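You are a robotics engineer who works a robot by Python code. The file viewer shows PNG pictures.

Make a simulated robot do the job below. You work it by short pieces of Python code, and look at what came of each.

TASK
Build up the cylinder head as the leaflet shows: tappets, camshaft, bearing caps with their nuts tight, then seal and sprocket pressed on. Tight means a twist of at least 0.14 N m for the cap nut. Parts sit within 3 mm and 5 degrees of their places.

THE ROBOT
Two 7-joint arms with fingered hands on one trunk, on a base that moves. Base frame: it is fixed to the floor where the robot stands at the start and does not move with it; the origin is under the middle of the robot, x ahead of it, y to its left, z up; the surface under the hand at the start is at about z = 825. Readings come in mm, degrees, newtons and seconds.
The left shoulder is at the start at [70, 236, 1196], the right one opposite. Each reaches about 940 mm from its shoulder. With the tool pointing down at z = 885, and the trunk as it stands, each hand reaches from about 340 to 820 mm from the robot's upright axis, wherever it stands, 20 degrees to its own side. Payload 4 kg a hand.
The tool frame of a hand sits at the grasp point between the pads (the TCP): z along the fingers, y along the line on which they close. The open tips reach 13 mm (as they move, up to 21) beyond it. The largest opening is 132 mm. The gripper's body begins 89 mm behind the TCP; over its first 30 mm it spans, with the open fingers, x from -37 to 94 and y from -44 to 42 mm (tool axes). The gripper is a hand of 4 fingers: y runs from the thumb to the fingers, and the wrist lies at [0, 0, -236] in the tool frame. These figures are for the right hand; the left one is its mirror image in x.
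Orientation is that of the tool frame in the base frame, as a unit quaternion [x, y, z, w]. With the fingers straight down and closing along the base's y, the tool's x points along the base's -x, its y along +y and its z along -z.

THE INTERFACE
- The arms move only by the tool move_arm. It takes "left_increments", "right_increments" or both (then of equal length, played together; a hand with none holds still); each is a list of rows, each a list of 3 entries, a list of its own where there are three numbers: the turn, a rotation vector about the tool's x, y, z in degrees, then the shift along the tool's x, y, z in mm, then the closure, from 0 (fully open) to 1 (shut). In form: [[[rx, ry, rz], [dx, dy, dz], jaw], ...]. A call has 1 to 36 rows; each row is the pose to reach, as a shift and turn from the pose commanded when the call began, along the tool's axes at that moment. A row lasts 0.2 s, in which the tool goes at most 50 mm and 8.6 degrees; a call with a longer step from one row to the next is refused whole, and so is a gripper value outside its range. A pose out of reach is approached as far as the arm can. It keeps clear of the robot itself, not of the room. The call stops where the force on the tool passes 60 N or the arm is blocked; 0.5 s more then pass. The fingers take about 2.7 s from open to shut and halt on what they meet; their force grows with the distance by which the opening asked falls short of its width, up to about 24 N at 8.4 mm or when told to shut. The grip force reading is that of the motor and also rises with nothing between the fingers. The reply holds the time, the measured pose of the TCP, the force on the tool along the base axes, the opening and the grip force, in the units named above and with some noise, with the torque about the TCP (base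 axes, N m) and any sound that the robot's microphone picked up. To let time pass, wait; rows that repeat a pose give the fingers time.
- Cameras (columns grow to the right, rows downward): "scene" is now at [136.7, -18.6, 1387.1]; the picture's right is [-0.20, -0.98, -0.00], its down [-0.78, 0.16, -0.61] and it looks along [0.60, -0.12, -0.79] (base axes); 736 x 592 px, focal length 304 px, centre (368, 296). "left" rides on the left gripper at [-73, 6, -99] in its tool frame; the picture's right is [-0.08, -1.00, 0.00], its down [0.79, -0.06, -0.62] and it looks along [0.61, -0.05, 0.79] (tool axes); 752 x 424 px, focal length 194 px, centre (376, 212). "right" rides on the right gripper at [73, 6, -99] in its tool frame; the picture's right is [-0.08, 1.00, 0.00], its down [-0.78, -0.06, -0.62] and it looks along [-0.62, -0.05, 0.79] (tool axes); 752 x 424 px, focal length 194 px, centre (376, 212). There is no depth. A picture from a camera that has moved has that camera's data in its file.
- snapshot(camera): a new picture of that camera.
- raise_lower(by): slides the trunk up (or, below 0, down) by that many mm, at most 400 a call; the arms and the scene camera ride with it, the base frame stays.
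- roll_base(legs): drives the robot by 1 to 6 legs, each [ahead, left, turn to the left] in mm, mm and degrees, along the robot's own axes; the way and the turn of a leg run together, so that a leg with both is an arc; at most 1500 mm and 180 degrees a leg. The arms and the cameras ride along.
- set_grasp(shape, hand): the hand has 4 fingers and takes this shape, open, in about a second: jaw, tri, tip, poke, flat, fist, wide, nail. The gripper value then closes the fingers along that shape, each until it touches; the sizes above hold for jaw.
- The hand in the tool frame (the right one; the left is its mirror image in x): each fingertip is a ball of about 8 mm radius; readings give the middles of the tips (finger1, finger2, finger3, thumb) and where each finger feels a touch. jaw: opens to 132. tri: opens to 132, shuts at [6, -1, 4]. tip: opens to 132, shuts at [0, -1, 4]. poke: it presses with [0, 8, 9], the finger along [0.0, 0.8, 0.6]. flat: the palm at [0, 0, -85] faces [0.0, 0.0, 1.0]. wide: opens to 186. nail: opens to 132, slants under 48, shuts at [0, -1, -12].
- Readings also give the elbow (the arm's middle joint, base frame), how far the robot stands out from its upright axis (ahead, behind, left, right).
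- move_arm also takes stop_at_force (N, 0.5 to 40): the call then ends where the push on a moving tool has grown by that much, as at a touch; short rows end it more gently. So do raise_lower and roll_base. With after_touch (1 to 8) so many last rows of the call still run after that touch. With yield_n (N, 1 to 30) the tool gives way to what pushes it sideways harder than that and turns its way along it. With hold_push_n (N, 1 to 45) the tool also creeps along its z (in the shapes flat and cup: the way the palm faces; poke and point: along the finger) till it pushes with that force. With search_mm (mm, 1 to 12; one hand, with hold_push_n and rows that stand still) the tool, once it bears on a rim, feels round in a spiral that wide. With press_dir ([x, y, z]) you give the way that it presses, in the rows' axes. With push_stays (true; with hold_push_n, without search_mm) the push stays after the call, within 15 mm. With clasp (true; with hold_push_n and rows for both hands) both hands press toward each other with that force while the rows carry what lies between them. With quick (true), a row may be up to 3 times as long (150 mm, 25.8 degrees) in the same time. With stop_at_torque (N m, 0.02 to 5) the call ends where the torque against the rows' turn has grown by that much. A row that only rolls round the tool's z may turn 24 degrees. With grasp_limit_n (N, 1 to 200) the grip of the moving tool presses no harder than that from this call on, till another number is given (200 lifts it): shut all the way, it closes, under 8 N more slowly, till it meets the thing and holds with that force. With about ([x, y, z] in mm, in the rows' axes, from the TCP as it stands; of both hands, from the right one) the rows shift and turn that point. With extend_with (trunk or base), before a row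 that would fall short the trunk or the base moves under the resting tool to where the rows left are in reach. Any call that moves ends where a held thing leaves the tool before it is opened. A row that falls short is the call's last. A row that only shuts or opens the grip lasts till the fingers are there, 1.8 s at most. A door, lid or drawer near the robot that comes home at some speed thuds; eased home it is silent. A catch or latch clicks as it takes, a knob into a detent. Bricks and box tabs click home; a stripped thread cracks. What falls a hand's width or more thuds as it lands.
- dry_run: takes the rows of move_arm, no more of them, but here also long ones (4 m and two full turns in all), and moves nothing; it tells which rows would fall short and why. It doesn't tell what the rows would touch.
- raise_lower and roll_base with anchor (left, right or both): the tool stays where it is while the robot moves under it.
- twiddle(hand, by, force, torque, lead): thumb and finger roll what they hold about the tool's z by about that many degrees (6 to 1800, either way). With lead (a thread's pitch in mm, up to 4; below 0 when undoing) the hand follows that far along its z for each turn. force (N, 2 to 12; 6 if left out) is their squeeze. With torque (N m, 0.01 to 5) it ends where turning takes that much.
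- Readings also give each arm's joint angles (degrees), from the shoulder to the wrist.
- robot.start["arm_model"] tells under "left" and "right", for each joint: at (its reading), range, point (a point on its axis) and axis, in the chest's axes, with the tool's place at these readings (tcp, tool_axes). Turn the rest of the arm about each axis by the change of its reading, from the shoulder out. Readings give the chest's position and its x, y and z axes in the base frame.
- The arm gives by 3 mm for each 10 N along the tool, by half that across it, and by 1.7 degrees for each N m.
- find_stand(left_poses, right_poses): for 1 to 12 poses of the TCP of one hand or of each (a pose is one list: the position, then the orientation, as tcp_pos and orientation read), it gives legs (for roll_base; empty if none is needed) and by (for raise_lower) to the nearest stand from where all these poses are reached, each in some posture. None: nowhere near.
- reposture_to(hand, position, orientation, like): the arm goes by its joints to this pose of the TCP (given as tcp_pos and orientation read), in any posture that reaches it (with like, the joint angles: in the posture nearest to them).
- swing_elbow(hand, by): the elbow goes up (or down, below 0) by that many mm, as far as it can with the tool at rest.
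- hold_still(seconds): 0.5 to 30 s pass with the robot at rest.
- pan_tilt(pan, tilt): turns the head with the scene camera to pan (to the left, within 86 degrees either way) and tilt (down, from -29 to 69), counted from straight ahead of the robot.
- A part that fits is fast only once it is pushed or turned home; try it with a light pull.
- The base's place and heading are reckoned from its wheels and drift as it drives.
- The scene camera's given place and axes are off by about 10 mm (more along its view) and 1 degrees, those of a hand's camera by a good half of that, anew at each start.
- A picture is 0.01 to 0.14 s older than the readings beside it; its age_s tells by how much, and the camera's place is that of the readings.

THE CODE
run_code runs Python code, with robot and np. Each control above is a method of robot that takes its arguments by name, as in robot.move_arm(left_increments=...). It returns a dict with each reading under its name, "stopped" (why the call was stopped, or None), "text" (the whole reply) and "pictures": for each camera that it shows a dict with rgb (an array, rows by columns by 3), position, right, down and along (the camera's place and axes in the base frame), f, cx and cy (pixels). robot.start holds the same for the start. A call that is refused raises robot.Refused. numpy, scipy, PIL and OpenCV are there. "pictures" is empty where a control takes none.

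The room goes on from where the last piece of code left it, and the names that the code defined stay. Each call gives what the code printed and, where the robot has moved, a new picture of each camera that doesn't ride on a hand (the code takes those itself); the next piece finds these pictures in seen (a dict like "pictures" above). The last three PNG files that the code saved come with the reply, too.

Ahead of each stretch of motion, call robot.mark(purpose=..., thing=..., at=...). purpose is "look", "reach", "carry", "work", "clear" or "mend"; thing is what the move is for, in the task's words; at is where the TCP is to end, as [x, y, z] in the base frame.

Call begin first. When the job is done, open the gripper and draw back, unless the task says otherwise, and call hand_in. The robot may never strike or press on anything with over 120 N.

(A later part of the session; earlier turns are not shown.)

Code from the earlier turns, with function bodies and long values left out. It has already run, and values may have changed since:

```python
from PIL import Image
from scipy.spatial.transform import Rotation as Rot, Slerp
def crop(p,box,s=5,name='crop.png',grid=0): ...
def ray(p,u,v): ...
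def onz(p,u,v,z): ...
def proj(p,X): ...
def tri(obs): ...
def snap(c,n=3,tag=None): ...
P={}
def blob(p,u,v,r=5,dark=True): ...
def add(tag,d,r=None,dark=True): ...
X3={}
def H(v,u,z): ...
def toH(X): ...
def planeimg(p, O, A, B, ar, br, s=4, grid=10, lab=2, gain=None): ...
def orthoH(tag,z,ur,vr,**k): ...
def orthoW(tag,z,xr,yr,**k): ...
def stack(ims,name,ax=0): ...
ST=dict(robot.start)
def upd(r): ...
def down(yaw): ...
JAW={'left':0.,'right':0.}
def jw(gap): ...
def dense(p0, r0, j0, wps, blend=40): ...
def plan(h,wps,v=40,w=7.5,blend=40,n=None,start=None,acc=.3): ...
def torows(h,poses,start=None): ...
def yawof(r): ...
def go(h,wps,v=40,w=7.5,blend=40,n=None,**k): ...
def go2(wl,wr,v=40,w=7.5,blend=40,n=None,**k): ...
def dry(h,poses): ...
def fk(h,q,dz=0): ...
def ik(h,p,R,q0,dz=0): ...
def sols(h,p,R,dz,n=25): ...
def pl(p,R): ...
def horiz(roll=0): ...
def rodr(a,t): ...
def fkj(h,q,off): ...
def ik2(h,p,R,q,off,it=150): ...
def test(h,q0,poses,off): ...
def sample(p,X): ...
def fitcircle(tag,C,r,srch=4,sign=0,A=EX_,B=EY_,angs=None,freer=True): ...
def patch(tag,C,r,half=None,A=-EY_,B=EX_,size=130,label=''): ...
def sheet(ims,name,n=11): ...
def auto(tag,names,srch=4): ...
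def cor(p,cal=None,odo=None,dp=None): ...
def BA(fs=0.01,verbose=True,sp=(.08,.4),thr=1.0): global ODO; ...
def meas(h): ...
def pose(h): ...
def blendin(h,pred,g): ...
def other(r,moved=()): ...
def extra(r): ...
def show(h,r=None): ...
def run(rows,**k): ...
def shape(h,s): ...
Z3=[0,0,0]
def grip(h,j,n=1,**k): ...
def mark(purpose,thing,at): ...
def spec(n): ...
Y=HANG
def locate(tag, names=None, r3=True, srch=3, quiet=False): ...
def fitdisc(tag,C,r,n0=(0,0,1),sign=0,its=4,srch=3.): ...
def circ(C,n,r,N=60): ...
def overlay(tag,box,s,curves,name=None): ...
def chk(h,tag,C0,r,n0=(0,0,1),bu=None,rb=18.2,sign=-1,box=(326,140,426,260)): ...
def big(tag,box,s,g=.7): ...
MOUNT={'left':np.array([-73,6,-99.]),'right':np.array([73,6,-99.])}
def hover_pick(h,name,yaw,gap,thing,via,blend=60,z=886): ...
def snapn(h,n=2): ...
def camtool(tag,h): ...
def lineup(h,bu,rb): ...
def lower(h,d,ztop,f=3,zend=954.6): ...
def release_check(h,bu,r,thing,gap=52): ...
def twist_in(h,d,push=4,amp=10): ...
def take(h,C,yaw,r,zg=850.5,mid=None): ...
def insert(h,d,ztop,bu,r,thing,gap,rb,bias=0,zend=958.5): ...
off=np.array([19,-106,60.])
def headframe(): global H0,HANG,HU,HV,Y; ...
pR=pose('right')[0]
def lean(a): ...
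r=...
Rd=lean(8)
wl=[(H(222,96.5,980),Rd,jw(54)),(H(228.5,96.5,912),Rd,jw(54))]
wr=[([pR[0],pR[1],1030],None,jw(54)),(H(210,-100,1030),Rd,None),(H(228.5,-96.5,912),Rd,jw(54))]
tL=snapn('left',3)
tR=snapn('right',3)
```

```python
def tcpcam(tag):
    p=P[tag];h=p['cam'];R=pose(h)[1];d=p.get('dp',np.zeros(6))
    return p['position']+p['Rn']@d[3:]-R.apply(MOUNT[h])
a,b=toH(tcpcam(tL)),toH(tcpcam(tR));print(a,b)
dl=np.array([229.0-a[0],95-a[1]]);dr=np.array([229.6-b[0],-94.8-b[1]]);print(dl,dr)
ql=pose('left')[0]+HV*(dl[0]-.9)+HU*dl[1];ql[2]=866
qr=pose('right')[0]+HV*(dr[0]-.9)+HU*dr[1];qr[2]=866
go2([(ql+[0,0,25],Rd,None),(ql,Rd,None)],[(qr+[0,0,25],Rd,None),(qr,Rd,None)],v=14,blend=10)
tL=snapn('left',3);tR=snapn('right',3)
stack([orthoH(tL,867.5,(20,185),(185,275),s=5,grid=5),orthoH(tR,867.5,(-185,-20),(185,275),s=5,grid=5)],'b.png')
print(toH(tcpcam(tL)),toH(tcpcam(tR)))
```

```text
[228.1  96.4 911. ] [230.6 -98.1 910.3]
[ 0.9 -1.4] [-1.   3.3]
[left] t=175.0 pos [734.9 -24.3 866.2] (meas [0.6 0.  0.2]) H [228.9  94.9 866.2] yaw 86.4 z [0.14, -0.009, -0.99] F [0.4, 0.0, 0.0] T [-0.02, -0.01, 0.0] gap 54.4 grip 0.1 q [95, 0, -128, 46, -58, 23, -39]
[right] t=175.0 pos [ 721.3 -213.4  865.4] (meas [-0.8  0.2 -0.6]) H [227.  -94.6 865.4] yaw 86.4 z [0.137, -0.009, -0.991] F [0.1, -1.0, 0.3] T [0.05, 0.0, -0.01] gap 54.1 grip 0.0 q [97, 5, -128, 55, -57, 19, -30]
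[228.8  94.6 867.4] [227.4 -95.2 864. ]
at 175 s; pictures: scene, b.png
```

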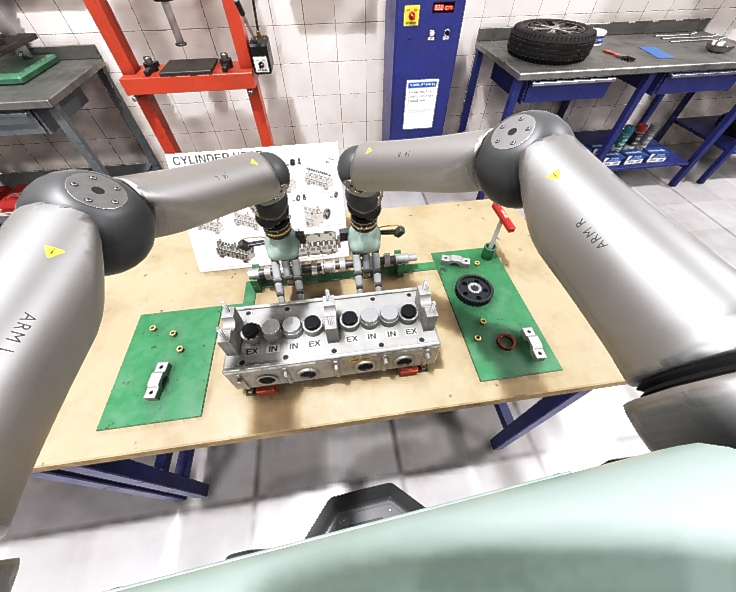

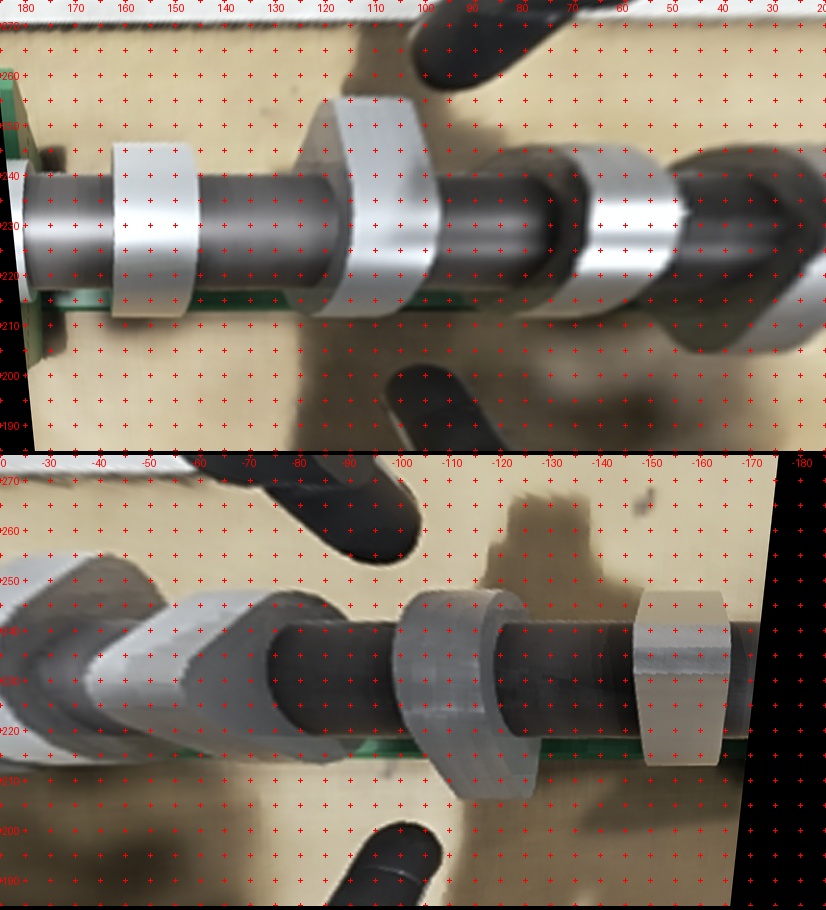

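```python
dR=pose('right')[1].inv().apply(2.6*HV+[0,0,.8]).tolist();dL=pose('left')[1].inv().apply(-.5*HV+[0,0,-.5]).tolist()
run({'left':[[Z3,dL,JAW['left']],[Z3,dL,1.],[Z3,dL,1.]],'right':[[Z3,dR,JAW['right']],[Z3,dR,1.],[Z3,dR,1.]]},grasp_limit_n=200)
print(ST['left_fingertips'],ST['right_fingertips'])
tL0=snapn('left',2);tR0=snapn('right',2)
mark('carry','camshaft',H(0,-96.5,978))
pl_,pr_=pose('left')[0],pose('right')[0]
go2([(pl_+[0,0,25],None,None)],[(pr_+[0,0,25],None,None)],v=8)
tL=snapn('left',2);tR=snapn('right',2)
b=(276,60,476,280)
stack([Image.fromarray(P[t]['rgb']).crop(b).resize((380,418),Image.BICUBIC) for t in(tL0,tL,tR0,tR)],'b.png',1)
print(ST['left_fingertips'],ST['right_fingertips'])
```

```text
[left] t=178.4 pos [734.7 -24.4 865.5] (meas [ 0.3 -0.1 -0.2]) H [228.7  94.9 865.5] yaw 86.4 z [0.14, -0.01, -0.99] F [1.9, 0.0, -2.1] T [-0.02, 0.0, -0.01] gap 18.2 grip 23.6 q [95, 0, -128, 47, -58, 22, -39]
[right] t=178.4 pos [ 723.3 -213.9  865.2] (meas [-0.5 -0.4 -1. ]) H [229.  -95.  865.2] yaw 86.4 z [0.135, -0.01, -0.991] F [-0.3, -1.5, 0.0] T [-0.01, 0.01, 0.01] gap 18.8 grip 23.5 q [97, 5, -128, 54, -57, 20, -30]
   > left_mean force: [0.68, 0.18, -0.46]
   > left_touch: [-, [0.3, 9.8, 3.4], -, [0.7, -13.7, 2.8]]
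   > right_mean force: [0.35, -0.24, 0.12]
   > right_touch: [-, [-0.6, 10.2, 4.4], -, [-0.9, -12.6, 1.7]]
[[-22.7, 79.6, 2.9], [-0.5, 14.0, 5.3], [22.9, 80.9, 2.7], [0.4, -18.9, 2.5]] [[23.0, 84.7, 0.7], [-0.4, 15.1, 4.8], [-22.8, 78.0, 3.0], [0.0, -18.4, 3.4]]
[left] t=179.8 pos [734.7 -24.  890.7] (meas [-0.   0.3  0.1]) H [228.6  95.2 890.7] yaw 86.4 z [0.139, -0.01, -0.99] F [1.1, 1.0, -9.7] T [-0.01, 0.0, 0.02] gap 17.7 grip 24.1 q [98, 1, -127, 50, -60, 23, -39]
[right] t=179.8 pos [ 723.2 -214.   891. ] (meas [-0.1 -0.1  0.8]) H [228.9 -95.1 891. ] yaw 86.4 z [0.134, -0.01, -0.991] F [-1.0, -1.8, -12.1] T [-0.02, 0.04, 0.03] gap 17.7 grip 24.3 q [100, 6, -127, 57, -59, 20, -30]
   > left_touch: [-, [-0.7, 10.0, 4.6], -, [0.2, -12.0, 3.7]]
   > right_touch: [-, [-0.4, 10.2, 3.9], -, [-0.3, -11.4, 4.0]]
[[-22.9, 79.2, 4.2], [0.1, 15.5, 5.2], [23.6, 78.2, 3.3], [0.4, -18.9, 2.5]] [[23.2, 77.9, 4.0], [0.2, 15.8, 4.5], [-22.8, 78.0, 3.0], [0.0, -18.4, 3.4]]
at 180 s; pictures: scene, b.png
```

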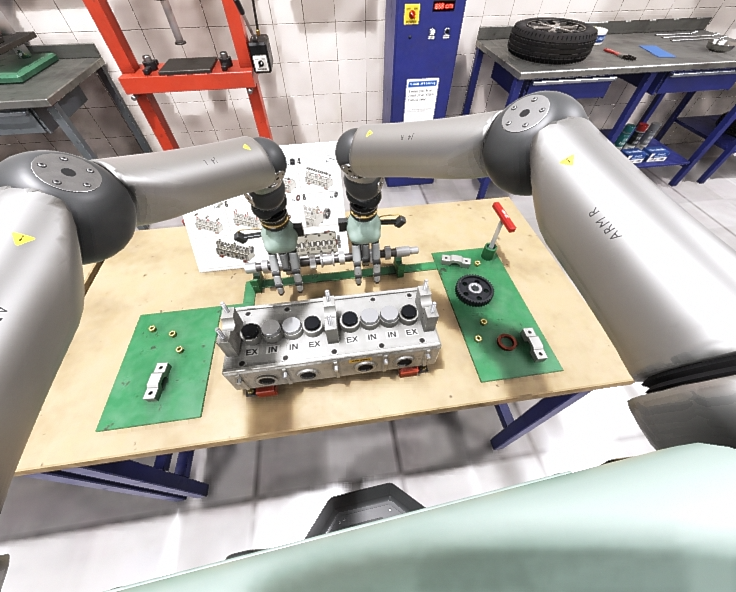

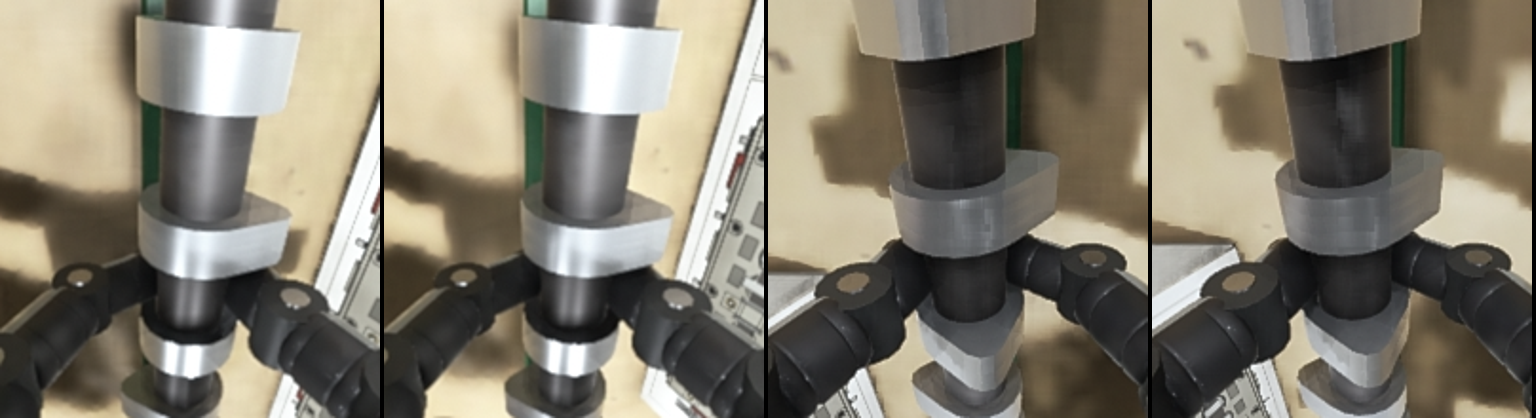

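```python
pl_,pr_=pose('left')[0],pose('right')[0]
dv=-229.2*HV
def path(p): return [([p[0],p[1],1047],None,None),(np.array([p[0],p[1],1047])+dv,None,None),(np.array([p[0],p[1],1004])+dv,None,None)]
go2(path(pl_),path(pr_),v=24,blend=[60,22])
tL=snapn('left',3);tR=snapn('right',3);locate(tL);locate(tR);snap('scene',3,'S5')
stack([Image.fromarray(P[t]['rgb']).crop((201,0,551,330)).resize((700,660),Image.BICUBIC) for t in(tL,tR)],'a.png',1)
zl=tcpcam(tL)[2]-2.5;zr=tcpcam(tR)[2]-2.5;print(toH(tcpcam(tL)),toH(tcpcam(tR)))
stack([orthoH(tL,zl,(-30,200),(-35,35),s=6,grid=5),orthoH(tR,zr,(-200,30),(-35,35),s=6,grid=5)],'b.png')
```

```text
[left] t=184.2 pos [ 504.4   -9.7 1004.5] (meas [-1.5  0.1  0.4]) H [  -2.1   95.2 1004.5] yaw 86.5 z [0.14, -0.008, -0.99] F [-0.4, 2.2, -9.2] T [-0.01, -0.01, 0.04] gap 16.7 grip 23.5 q [118, 26, -112, 118, -70, 9, -4]
[right] t=184.2 pos [ 494.4 -199.3 1004.2] (meas [-0.1  0.6  0.1]) H [  -0.4  -94.5 1004.2] yaw 86.4 z [0.136, -0.01, -0.991] F [0.0, -3.2, -12.0] T [-0.02, 0.01, 0.01] gap 17.7 grip 24.0 q [118, 25, -112, 119, -70, 10, 6]
   > left_touch: [-, [0.5, 10.1, 5.4], -, [-0.3, -11.5, 4.4]]
   > right_touch: [-, [0.4, 11.3, 5.1], -, [-0.1, -10.8, 3.4]]
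locate L84 ['F1', 'F2', 'N1', 'N2', 'N4'] shift [0.1 0.4 0.1] rot [0.05, 0.04, 0.01] rms 0.1
locate R85 ['F4', 'F5', 'N2', 'N4'] shift [-0.6 -1.2  0.5] rot [-0.02, 0.03, 0.04] rms 0.12
[  -1.8   95.1 1006.2] [  -0.4  -94.8 1004.6]
at 184 s; pictures: scene, a.png, b.png
```

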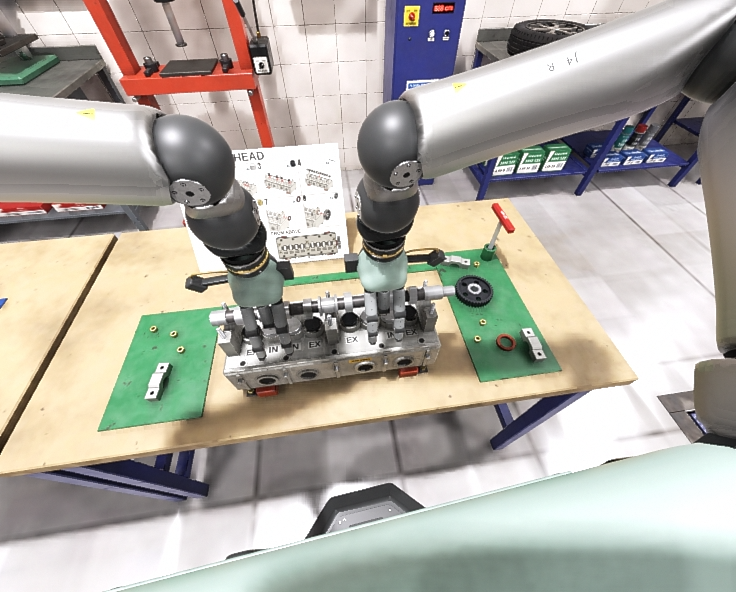

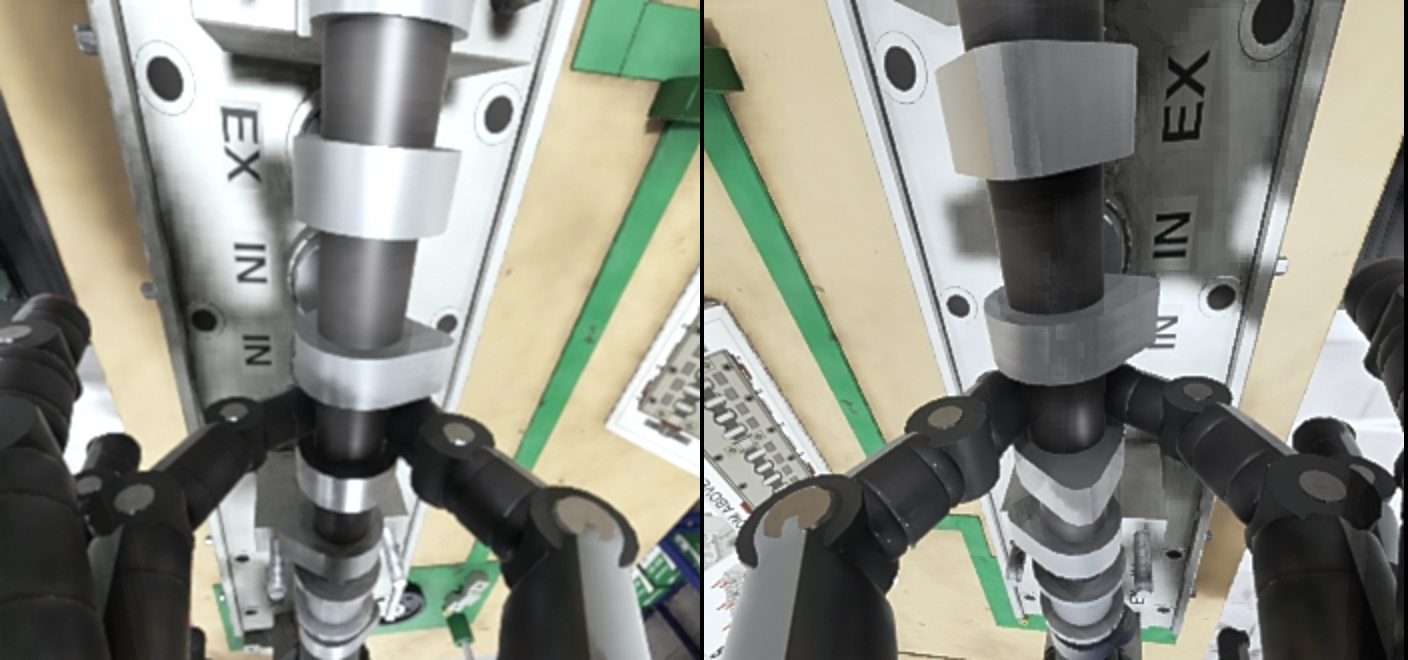

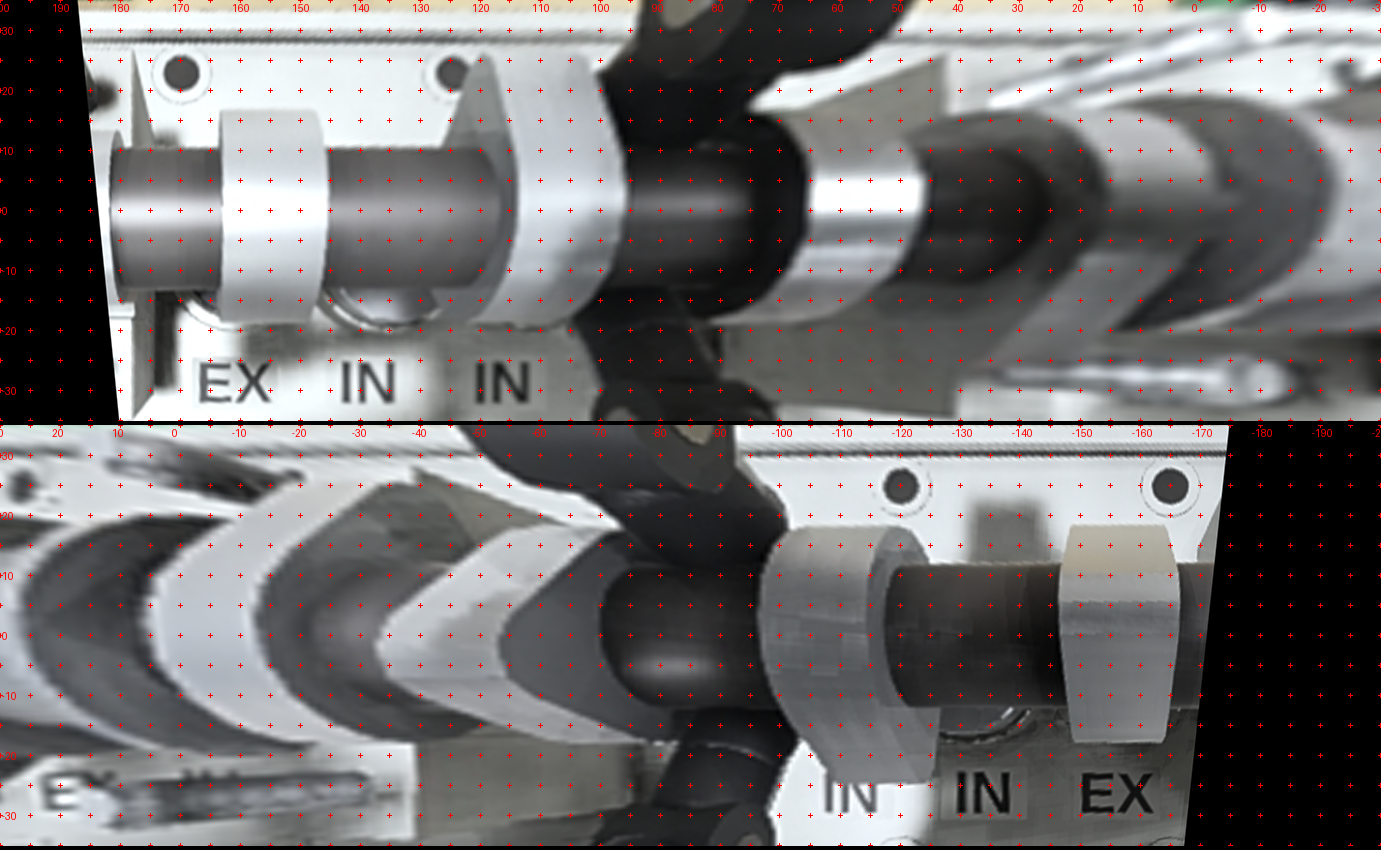

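```python
pl_,pr_=pose('left')[0],pose('right')[0]
ql=pl_+.6*HU+1.0*HV;qr=pr_+.6*HU-.1*HV
go2([(ql-[0,0,4],None,None),(ql-[0,0,31],None,None)],[(qr-[0,0,4],None,None),(qr-[0,0,31],None,None)],v=4.5,blend=2,stop_at_force=7)
tL=snapn('left',3);tR=snapn('right',3);locate(tL);locate(tR);snap('scene',3,'S5')
print(toH(tcpcam(tL)),toH(tcpcam(tR)))
stack([orthoH(tL,980,(-30,200),(-35,35),s=6,grid=5),orthoH(tR,980,(-200,30),(-35,35),s=6,grid=5),orthoH('S5',980,(-115,115),(-35,35),s=6,grid=5)],'b.png')
```

```text
[left] t=186.4 pos [506.   -9.7 979.9] (meas [0. 0. 0.]) H [ -0.5  95.4 979.9] yaw 86.4 z [0.137, -0.009, -0.991] F [-0.3, -0.2, -6.0] T [0.02, 0.09, 0.0] gap 16.3 grip 24.1 q [115, 26, -114, 117, -68, 6, -4]
[right] t=186.4 pos [ 494.6 -199.3  980.5] (meas [0. 0. 0.]) H [ -0.2 -94.6 980.5] yaw 86.4 z [0.139, -0.009, -0.99] F [1.5, -1.3, -10.3] T [0.02, 0.0, 0.02] gap 17.7 grip 23.6 q [116, 24, -114, 119, -69, 6, 6]
   > left_touch: [-, [0.1, 10.1, 5.2], -, [-0.2, -11.7, 4.3]]
   > right_touch: [-, [-0.3, 10.4, 4.0], -, [-0.1, -11.4, 4.3]]
   > stopped in row 9 (left hand): the force on the tool changed by as much as was asked; the commanded pose now lies on the row's line, as far along as the tool got
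   STOPPED stopped in row 9 (left hand): the force on the tool changed by as much as was asked; the commanded pose now lies on the row's line, as far along as the tool got
locate L86 ['F1', 'F5', 'N1', 'N2', 'N4', 'N5'] shift [ 0.5 -0.1  0.4] rot [0.1, 0.06, 0.02] rms 0.1
locate R87 ['F4', 'F5', 'N3', 'N4'] shift [-0.8 -1.3  1.3] rot [-0.01, 0.01, 0.08] rms 0.1
[ -0.3  95.8 981.1] [  0.4 -94.5 980.1]
at 186 s; pictures: scene, b.png
```

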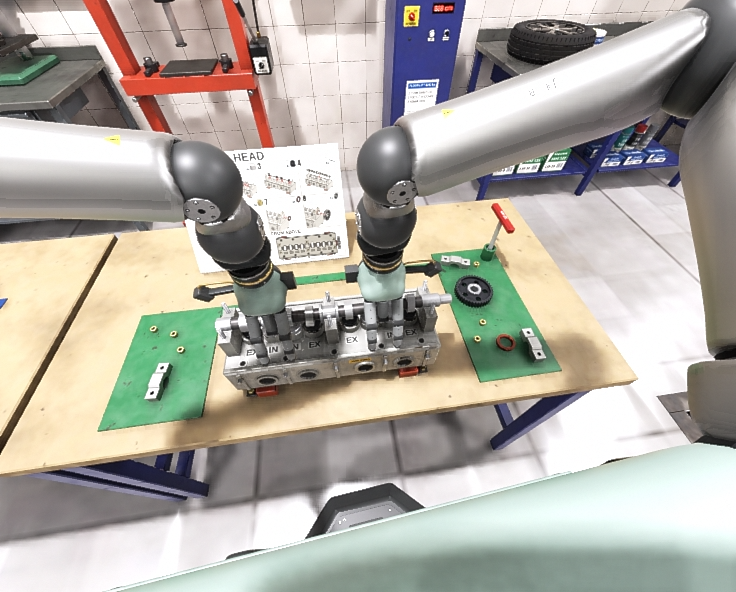

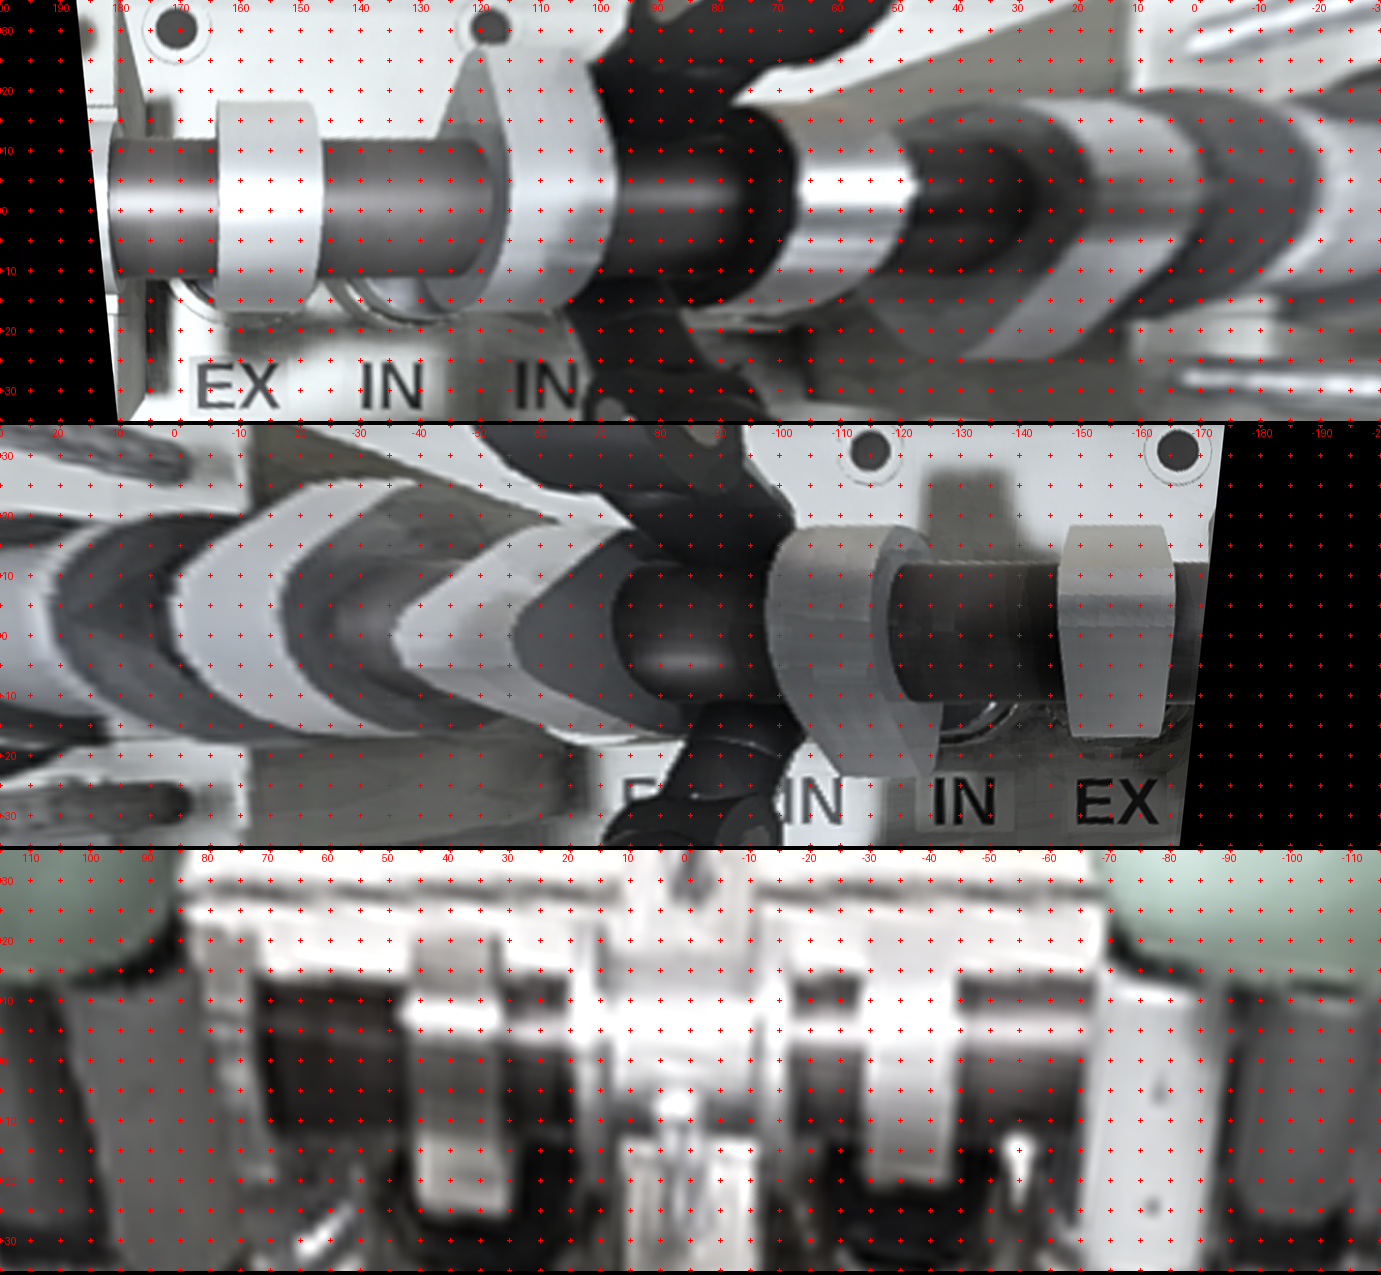

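```python
pl_,pr_=pose('left')[0],pose('right')[0]
go2([(pl_-[0,0,3.5]-.3*HV,None,None)],[(pr_-[0,0,4.5]-.4*HV,None,None)],v=2,stop_at_force=14)
tL=snapn('left',3);tR=snapn('right',3);locate(tL);locate(tR);snap('scene',3,'S5')
print(toH(tcpcam(tL)),toH(tcpcam(tR)))
stack([orthoH(tL,980,(-30,200),(-35,35),s=6,grid=5),orthoH(tR,980,(-200,30),(-35,35),s=6,grid=5)],'b.png')
```

```text
[left] t=187.4 pos [505.8  -9.7 977.9] (meas [ 0.  -0.   1.5]) H [ -0.8  95.4 977.9] yaw 86.5 z [0.139, -0.008, -0.99] F [1.7, -0.3, 1.1] T [0.01, -0.02, -0.04] gap 16.4 grip 23.8 q [115, 26, -114, 117, -68, 6, -4]
[right] t=187.4 pos [ 494.5 -198.9  977.5] (meas [0.3 0.3 1.4]) H [ -0.3 -94.2 977.5] yaw 86.4 z [0.141, -0.007, -0.99] F [1.8, -0.2, 1.9] T [-0.04, -0.01, -0.04] gap 17.7 grip 24.1 q [115, 24, -114, 119, -69, 6, 6]
   > left_touch: [-, [0.4, 10.0, 3.6], -, [0.1, -11.3, 4.2]]
   > right_touch: [-, [0.3, 9.7, 3.9], -, [-0.8, -12.6, 4.6]]
locate L88 ['F1', 'N1', 'N2', 'N4'] shift [0.7 0.7 0.8] rot [0.01, 0.03, 0.0] rms 0.05
locate R89 ['F4', 'F5', 'N4'] shift [-0.3 -1.  -0.7] rot [0.04, -0.03, 0.12] rms 0.08
[ -0.7  95.8 980.6] [ -0.3 -94.4 979.2]
at 187 s; pictures: scene, b.png
```

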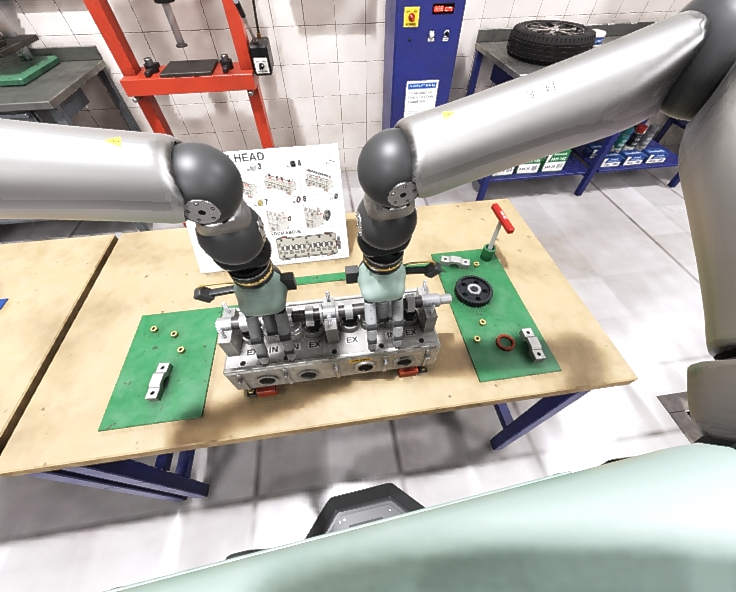

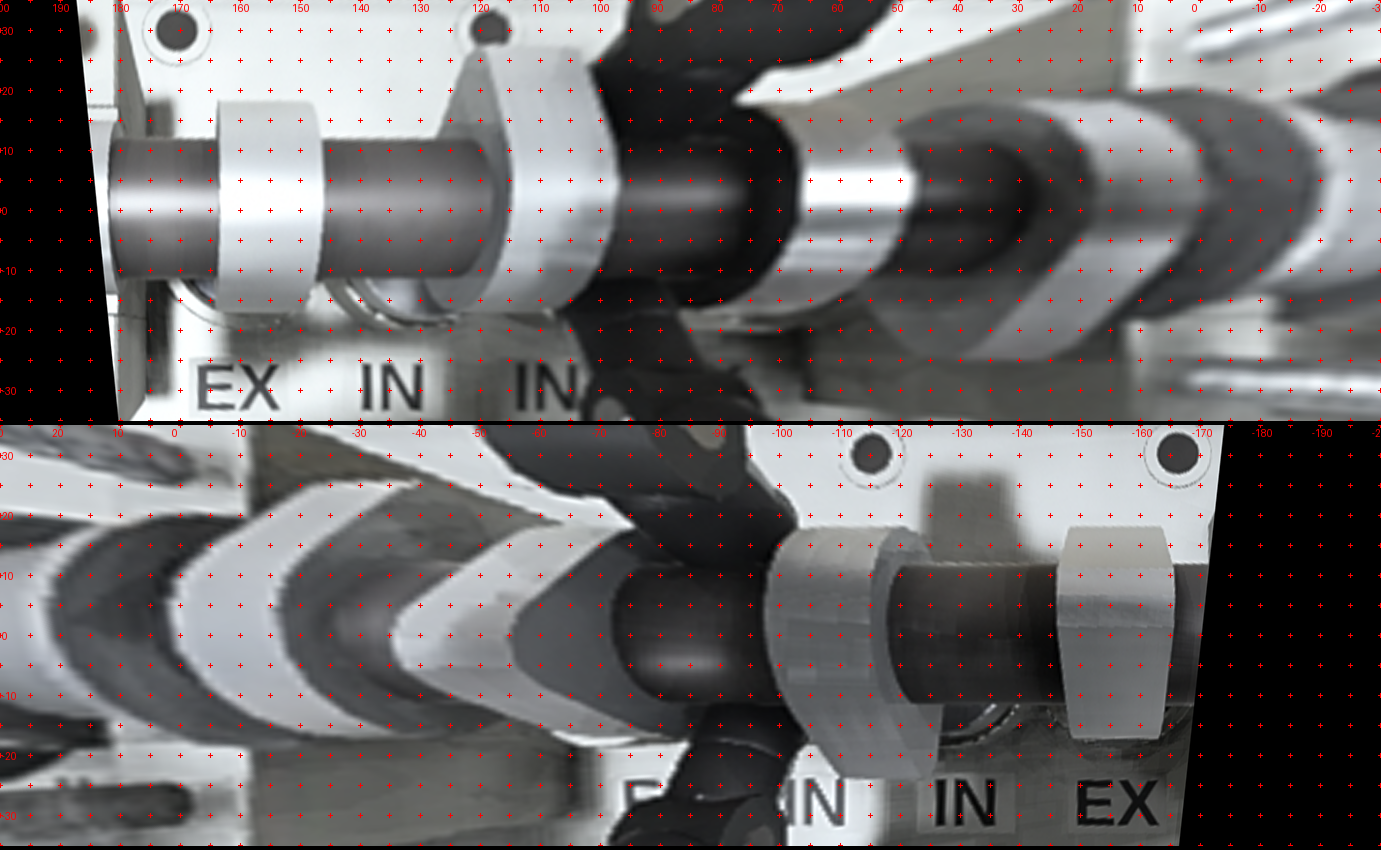

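```python
mark('clear','camshaft',pose('right')[0])
run({'left':[[Z3,Z3,jw(56)]],'right':[[Z3,Z3,jw(56)]]})
def capframe(a,b):
    c=(X3[a]+X3[b])/2;d=X3[b]-X3[a];return c,np.degrees(np.arctan2(d[1],d[0]))
cL,aL=capframe('cLn','cLf');c1,a1=capframe('c1n','c1f');c2,a2=capframe('c2r','c2l');print(cL,aL,c1,a1,c2,a2)
pl_,pr_=pose('left')[0],pose('right')[0]
wl=[(pl_+[0,0,66],None,jw(60)),(H(0,260,1044),down(aL+90),jw(90)),([cL[0],cL[1],950],None,jw(96)),([cL[0],cL[1],880],None,jw(96))]
wr=[(pr_+[0,0,66],None,jw(60)),(H(110,-260,1044),down(30),jw(80)),([c2[0]-5,c2[1]+6,960],down(a2-90),jw(90)),([c2[0],c2[1],880],None,jw(90))]
r=robot.dry_run(right_increments=torows('right',[(np.array(p,float),R or down(a2-90),0) for p,R,_ in wr[1:]]+[(c2-[0,0,3],down(a2-90),0)]));print(r['text'][:300])
assert 'fall short' not in r['text']
mark('reach','bearing cap',cL)
go2(wl,wr,blend=[25,60,40])
tL=snapn('left',3);tR=snapn('right',3);snap('scene',4,'S6')
stack([Image.fromarray(P[tL]['rgb']),Image.fromarray(P[tR]['rgb'])],'a.png',1)
crop(P['S6'],(205,270,465,375),5,'b.png')
```

```text
[left] t=190.9 pos [506.3  -9.3 978.7] (meas [0.6 0.4 0.8]) H [ -0.2  95.8 978.7] yaw 86.4 z [0.139, -0.009, -0.99] F [0.6, -0.6, -0.2] T [0.02, 0.02, -0.02] gap 54.8 grip 0.1 q [115, 26, -114, 117, -68, 6, -4]
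[right] t=190.9 pos [ 494.9 -198.6  978.2] (meas [0.4 0.4 0.7]) H [  0.1 -93.8 978.2] yaw 86.4 z [0.141, -0.007, -0.99] F [0.3, -0.3, -0.1] T [0.01, -0.03, 0.02] gap 56.1 grip 0.1 q [115, 24, -114, 119, -69, 6, 6]
   > left_mean force: [0.04, -0.15, -0.81]
   > right_mean force: [0.16, -0.07, -1.02]
[499.  274.3 846.5] -8.922860349312622 [ 418.7 -546.1  846.5] -5.618719758783831 [ 703.3 -471.5  846.4] 65.60875484735891
every row is in reach
right fingertips at the last pose, as now bent (base frame): [[723.0, -369.0, 851.0], [716.0, -439.0, 834.0], [764.0, -389.0, 850.0], [686.0, -505.0, 836.0]]
[left] t=195.6 pos [498.7 274.  878.2] (meas [-0.4 -0.3 -1.8]) H [-25.4 378.1 878.2] yaw 81.1 z [0.003, -0.002, -1.0] F [0.3, -0.1, 0.4] T [-0.01, 0.05, -0.01] gap 94.6 grip 0.0 q [107, 61, -126, 106, -68, 2, -56]
[right] t=195.6 pos [ 703.2 -472.1  878.5] (meas [-0.2 -0.7 -1.6]) H [ 224.9 -354.   878.5] yaw -24.4 z [-0.001, -0.002, -1.0] F [-0.4, -0.7, 0.5] T [0.0, 0.01, 0.01] gap 87.5 grip 0.1 q [95, 25, -128, 43, -67, 28, 47]
at 196 s; pictures: scene, a.png, b.png
```

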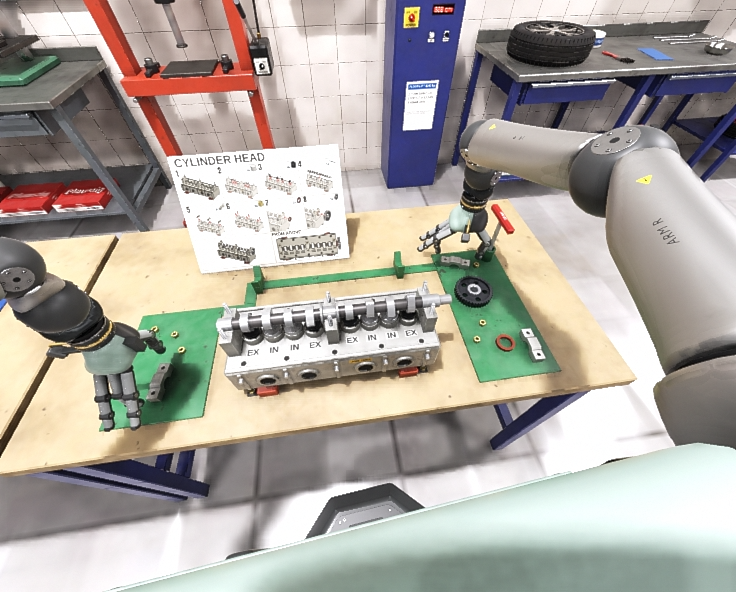

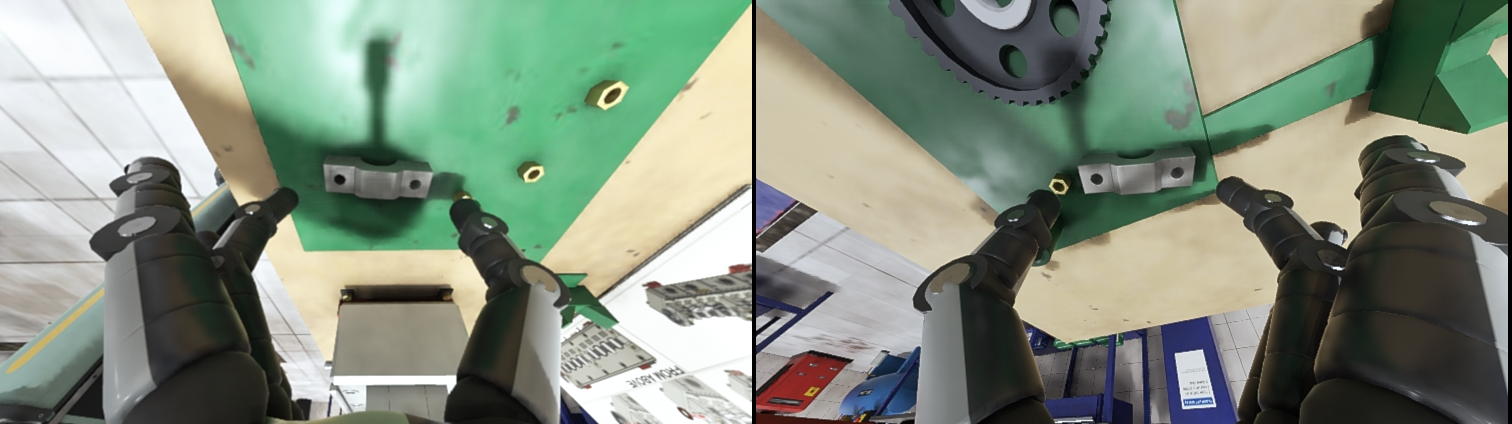

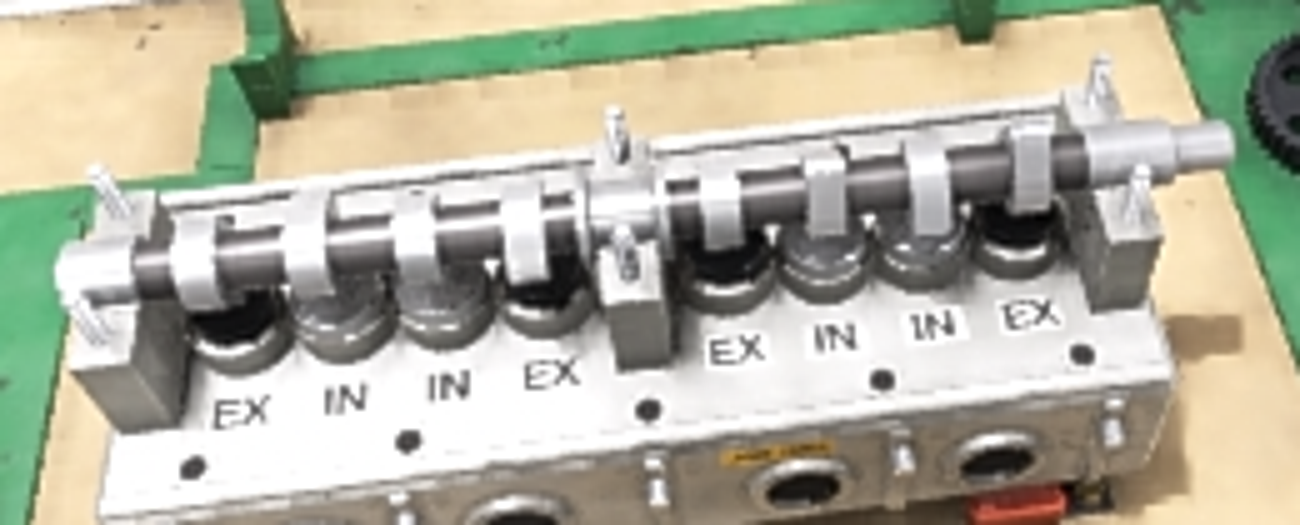

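```python
locate('S6',['N1','N2','N3','N4','N5'])
stack([planeimg(P['S6'],H(0,0,0),HU,np.array([0,0,1.]),(215,-250),(950,1015),s=3.2)],'b.png')
def caplook(tag,Ca,Cb,z,srch=4):
    out=[]
    for C in(Ca,Cb):
        C1,rr,e,m=fitcircle(tag,[C[0],C[1],z],4.0,srch,1);out.append(C1);print('  hole',C1,round(rr,2),round(e,2),round(m))
    d=out[1]-out[0];print('  centre',(out[0]+out[1])/2,'ang',round(np.degrees(np.arctan2(d[1],d[0])),2),'len',round(np.linalg.norm(d),2))
    return out
ZC=846.4
hl=caplook(tL,X3['cLn'],X3['cLf'],ZC);hr=caplook(tR,X3['c2r'],X3['c2l'],ZC)
def capview(tag,h,s=6):
    c=(h[0]+h[1])/2;A=(h[1]-h[0])/np.linalg.norm(h[1]-h[0]);return planeimg(P[tag],c,A,np.cross([0,0,1.],A),(-75,75),(-30,30),s=s,grid=5)
stack([capview(tL,hl,8),capview(tR,hr,8)],'a.png')
print(tcpcam(tL),tcpcam(tR),ST['left_fingertips'],ST['right_fingertips'])
```

```text
locate S6 ['N1', 'N2', 'N3', 'N4', 'N5'] shift [ 0.1 -0.  -0.1] rot [0.02, 0.0, -0.01] rms 0.04
  hole [471.8 279.1 846.4] 4.03 0.08 55
  hole [526.5 270.7 846.4] 4.06 0.1 45
  centre [499.1 274.9 846.4] ang -8.77 len 55.3
  hole [ 694.6 -498.4  846.4] 4.23 0.08 78
  hole [ 717.4 -448.1  846.4] 4.22 0.1 49
  centre [ 706.  -473.2  846.4] ang 65.66 len 55.28
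[497.8 273.7 876.5] [ 704.2 -472.2  875.9] [[-22.6, 103.4, -12.3], [1.0, 55.9, 5.8], [23.1, 102.7, -12.0], [0.7, -56.8, 4.3]] [[22.6, 101.8, -11.6], [-0.2, 53.8, 4.6], [-22.8, 100.7, -11.0], [-0.3, -53.8, 2.5]]
at 196 s; pictures: b.png, a.png
```

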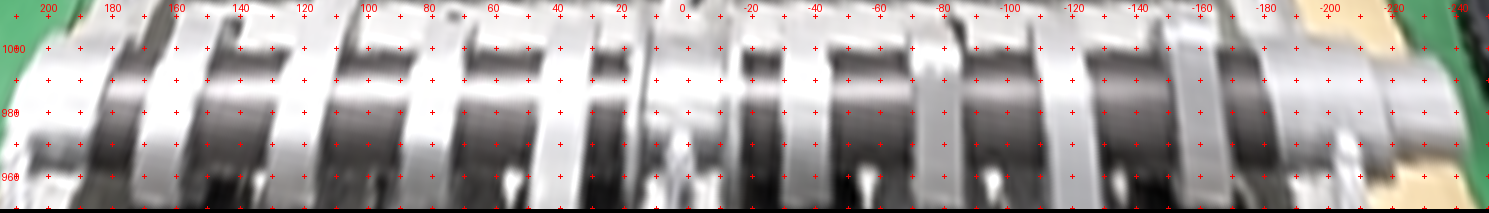

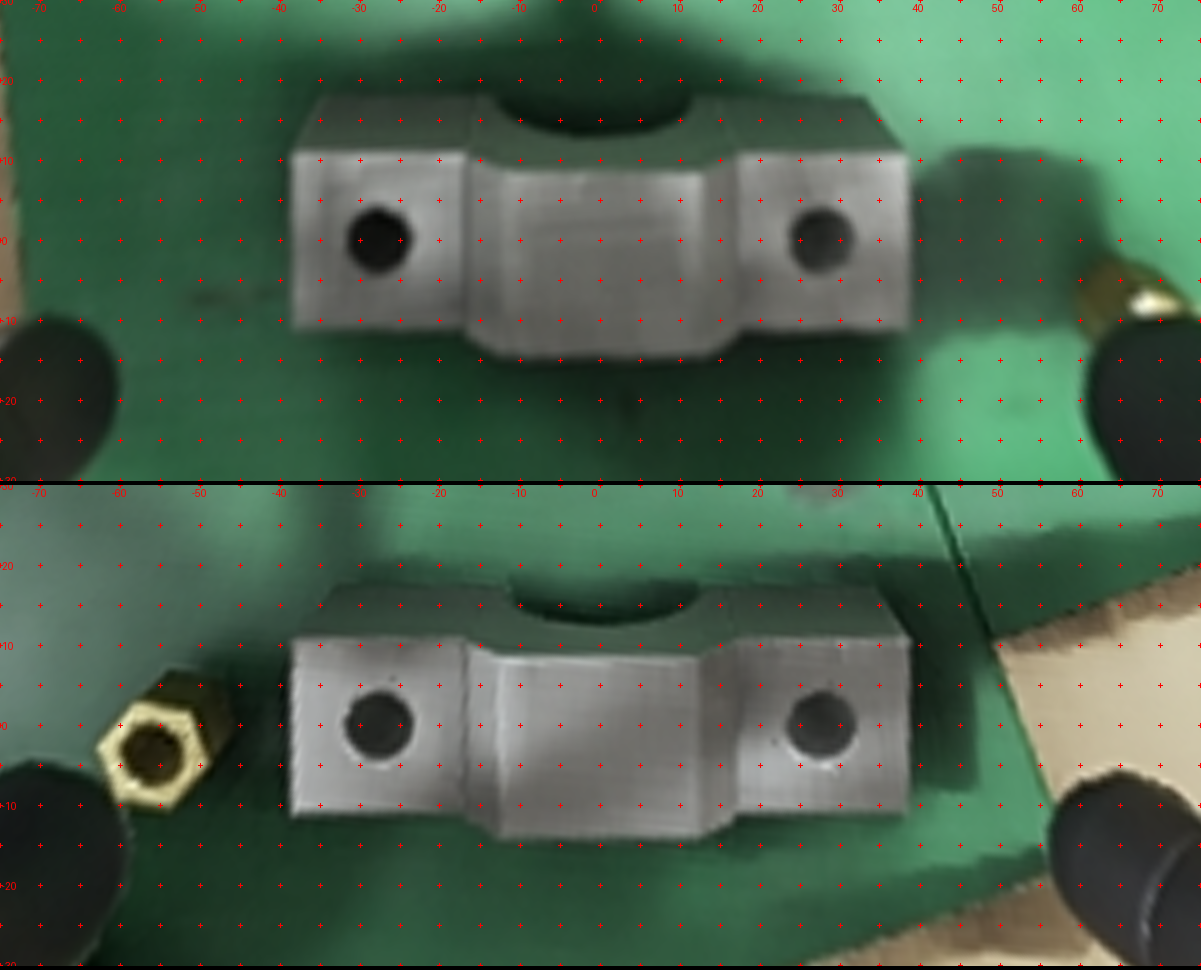

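```python
def handoff(tag):  # estimate minus camera-derived place
    return pose(P[tag]['cam'])[0]-tcpcam(tag)
cl=(hl[0]+hl[1])/2;cr=(hr[0]+hr[1])/2
al=np.degrees(np.arctan2(*(hl[1]-hl[0])[1::-1]));ar=np.degrees(np.arctan2(*(hr[1]-hr[0])[1::-1]))
RL=down(al+90);RR=down(ar-90)
ql=cl+RL.apply([.9,.5,0])+handoff(tL)*[1,1,0];ql[2]=843.5
qr=cr+RR.apply([3.7,3.3,0])+handoff(tR)*[1,1,0];qr[2]=844
print(ql,qr)
mark('reach','bearing cap',ql)
go2([(ql+[0,0,22],RL,None),(ql,RL,None)],[(qr+[0,0,22],RR,None),(qr,RR,None)],v=12,blend=8,stop_at_force=4)
tL=snapn('left',3);tR=snapn('right',3)
hl=caplook(tL,*hl,845.5);hr=caplook(tR,*hr,845.5)
stack([capview(tL,hl,8),capview(tR,hr,8)],'a.png')
for t,h,hh in((tL,'left',hl),(tR,'right',hr)):print(tcpcam(t),pose(h)[1].inv().apply((hh[0]+hh[1])/2-tcpcam(t)))
```

```text
[499.4 274.4 843.5] [ 702.9 -468.6  844. ]
[left] t=198.2 pos [499.4 274.1 843.1] (meas [-0.1 -0.3 -0.4]) H [-24.7 378.2 843.1] yaw 81.2 z [-0.003, -0.001, -1.0] F [-0.2, 0.1, -0.9] T [0.01, 0.02, -0.02] gap 94.6 grip 0.1 q [102, 60, -125, 103, -65, 0, -57]
[right] t=198.2 pos [ 702.1 -468.4  842.6] (meas [-0.8  0.3 -1.4]) H [ 223.6 -350.3  842.6] yaw -24.4 z [-0.001, -0.002, -1.0] F [0.3, 0.1, -0.1] T [-0.03, 0.02, 0.01] gap 87.5 grip 0.0 q [91, 24, -127, 41, -65, 27, 48]
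  hole [471.5 279.1 845.5] 4.16 0.07 41
  hole [526.8 270.7 845.5] 4.08 0.15 43
  centre [499.2 274.9 845.5] ang -8.69 len 55.92
  hole [ 693.7 -497.4  845.5] 4.22 0.08 66
  hole [ 716.6 -446.8  845.5] 4.16 0.13 54
  centre [ 705.1 -472.1  845.5] ang 65.68 len 55.43
[499.3 274.1 842.9] [-0.7  0.3 -2.6]
[ 701.7 -466.1  840.5] [-5.7 -4.  -5. ]
at 198 s; pictures: scene, a.png
```

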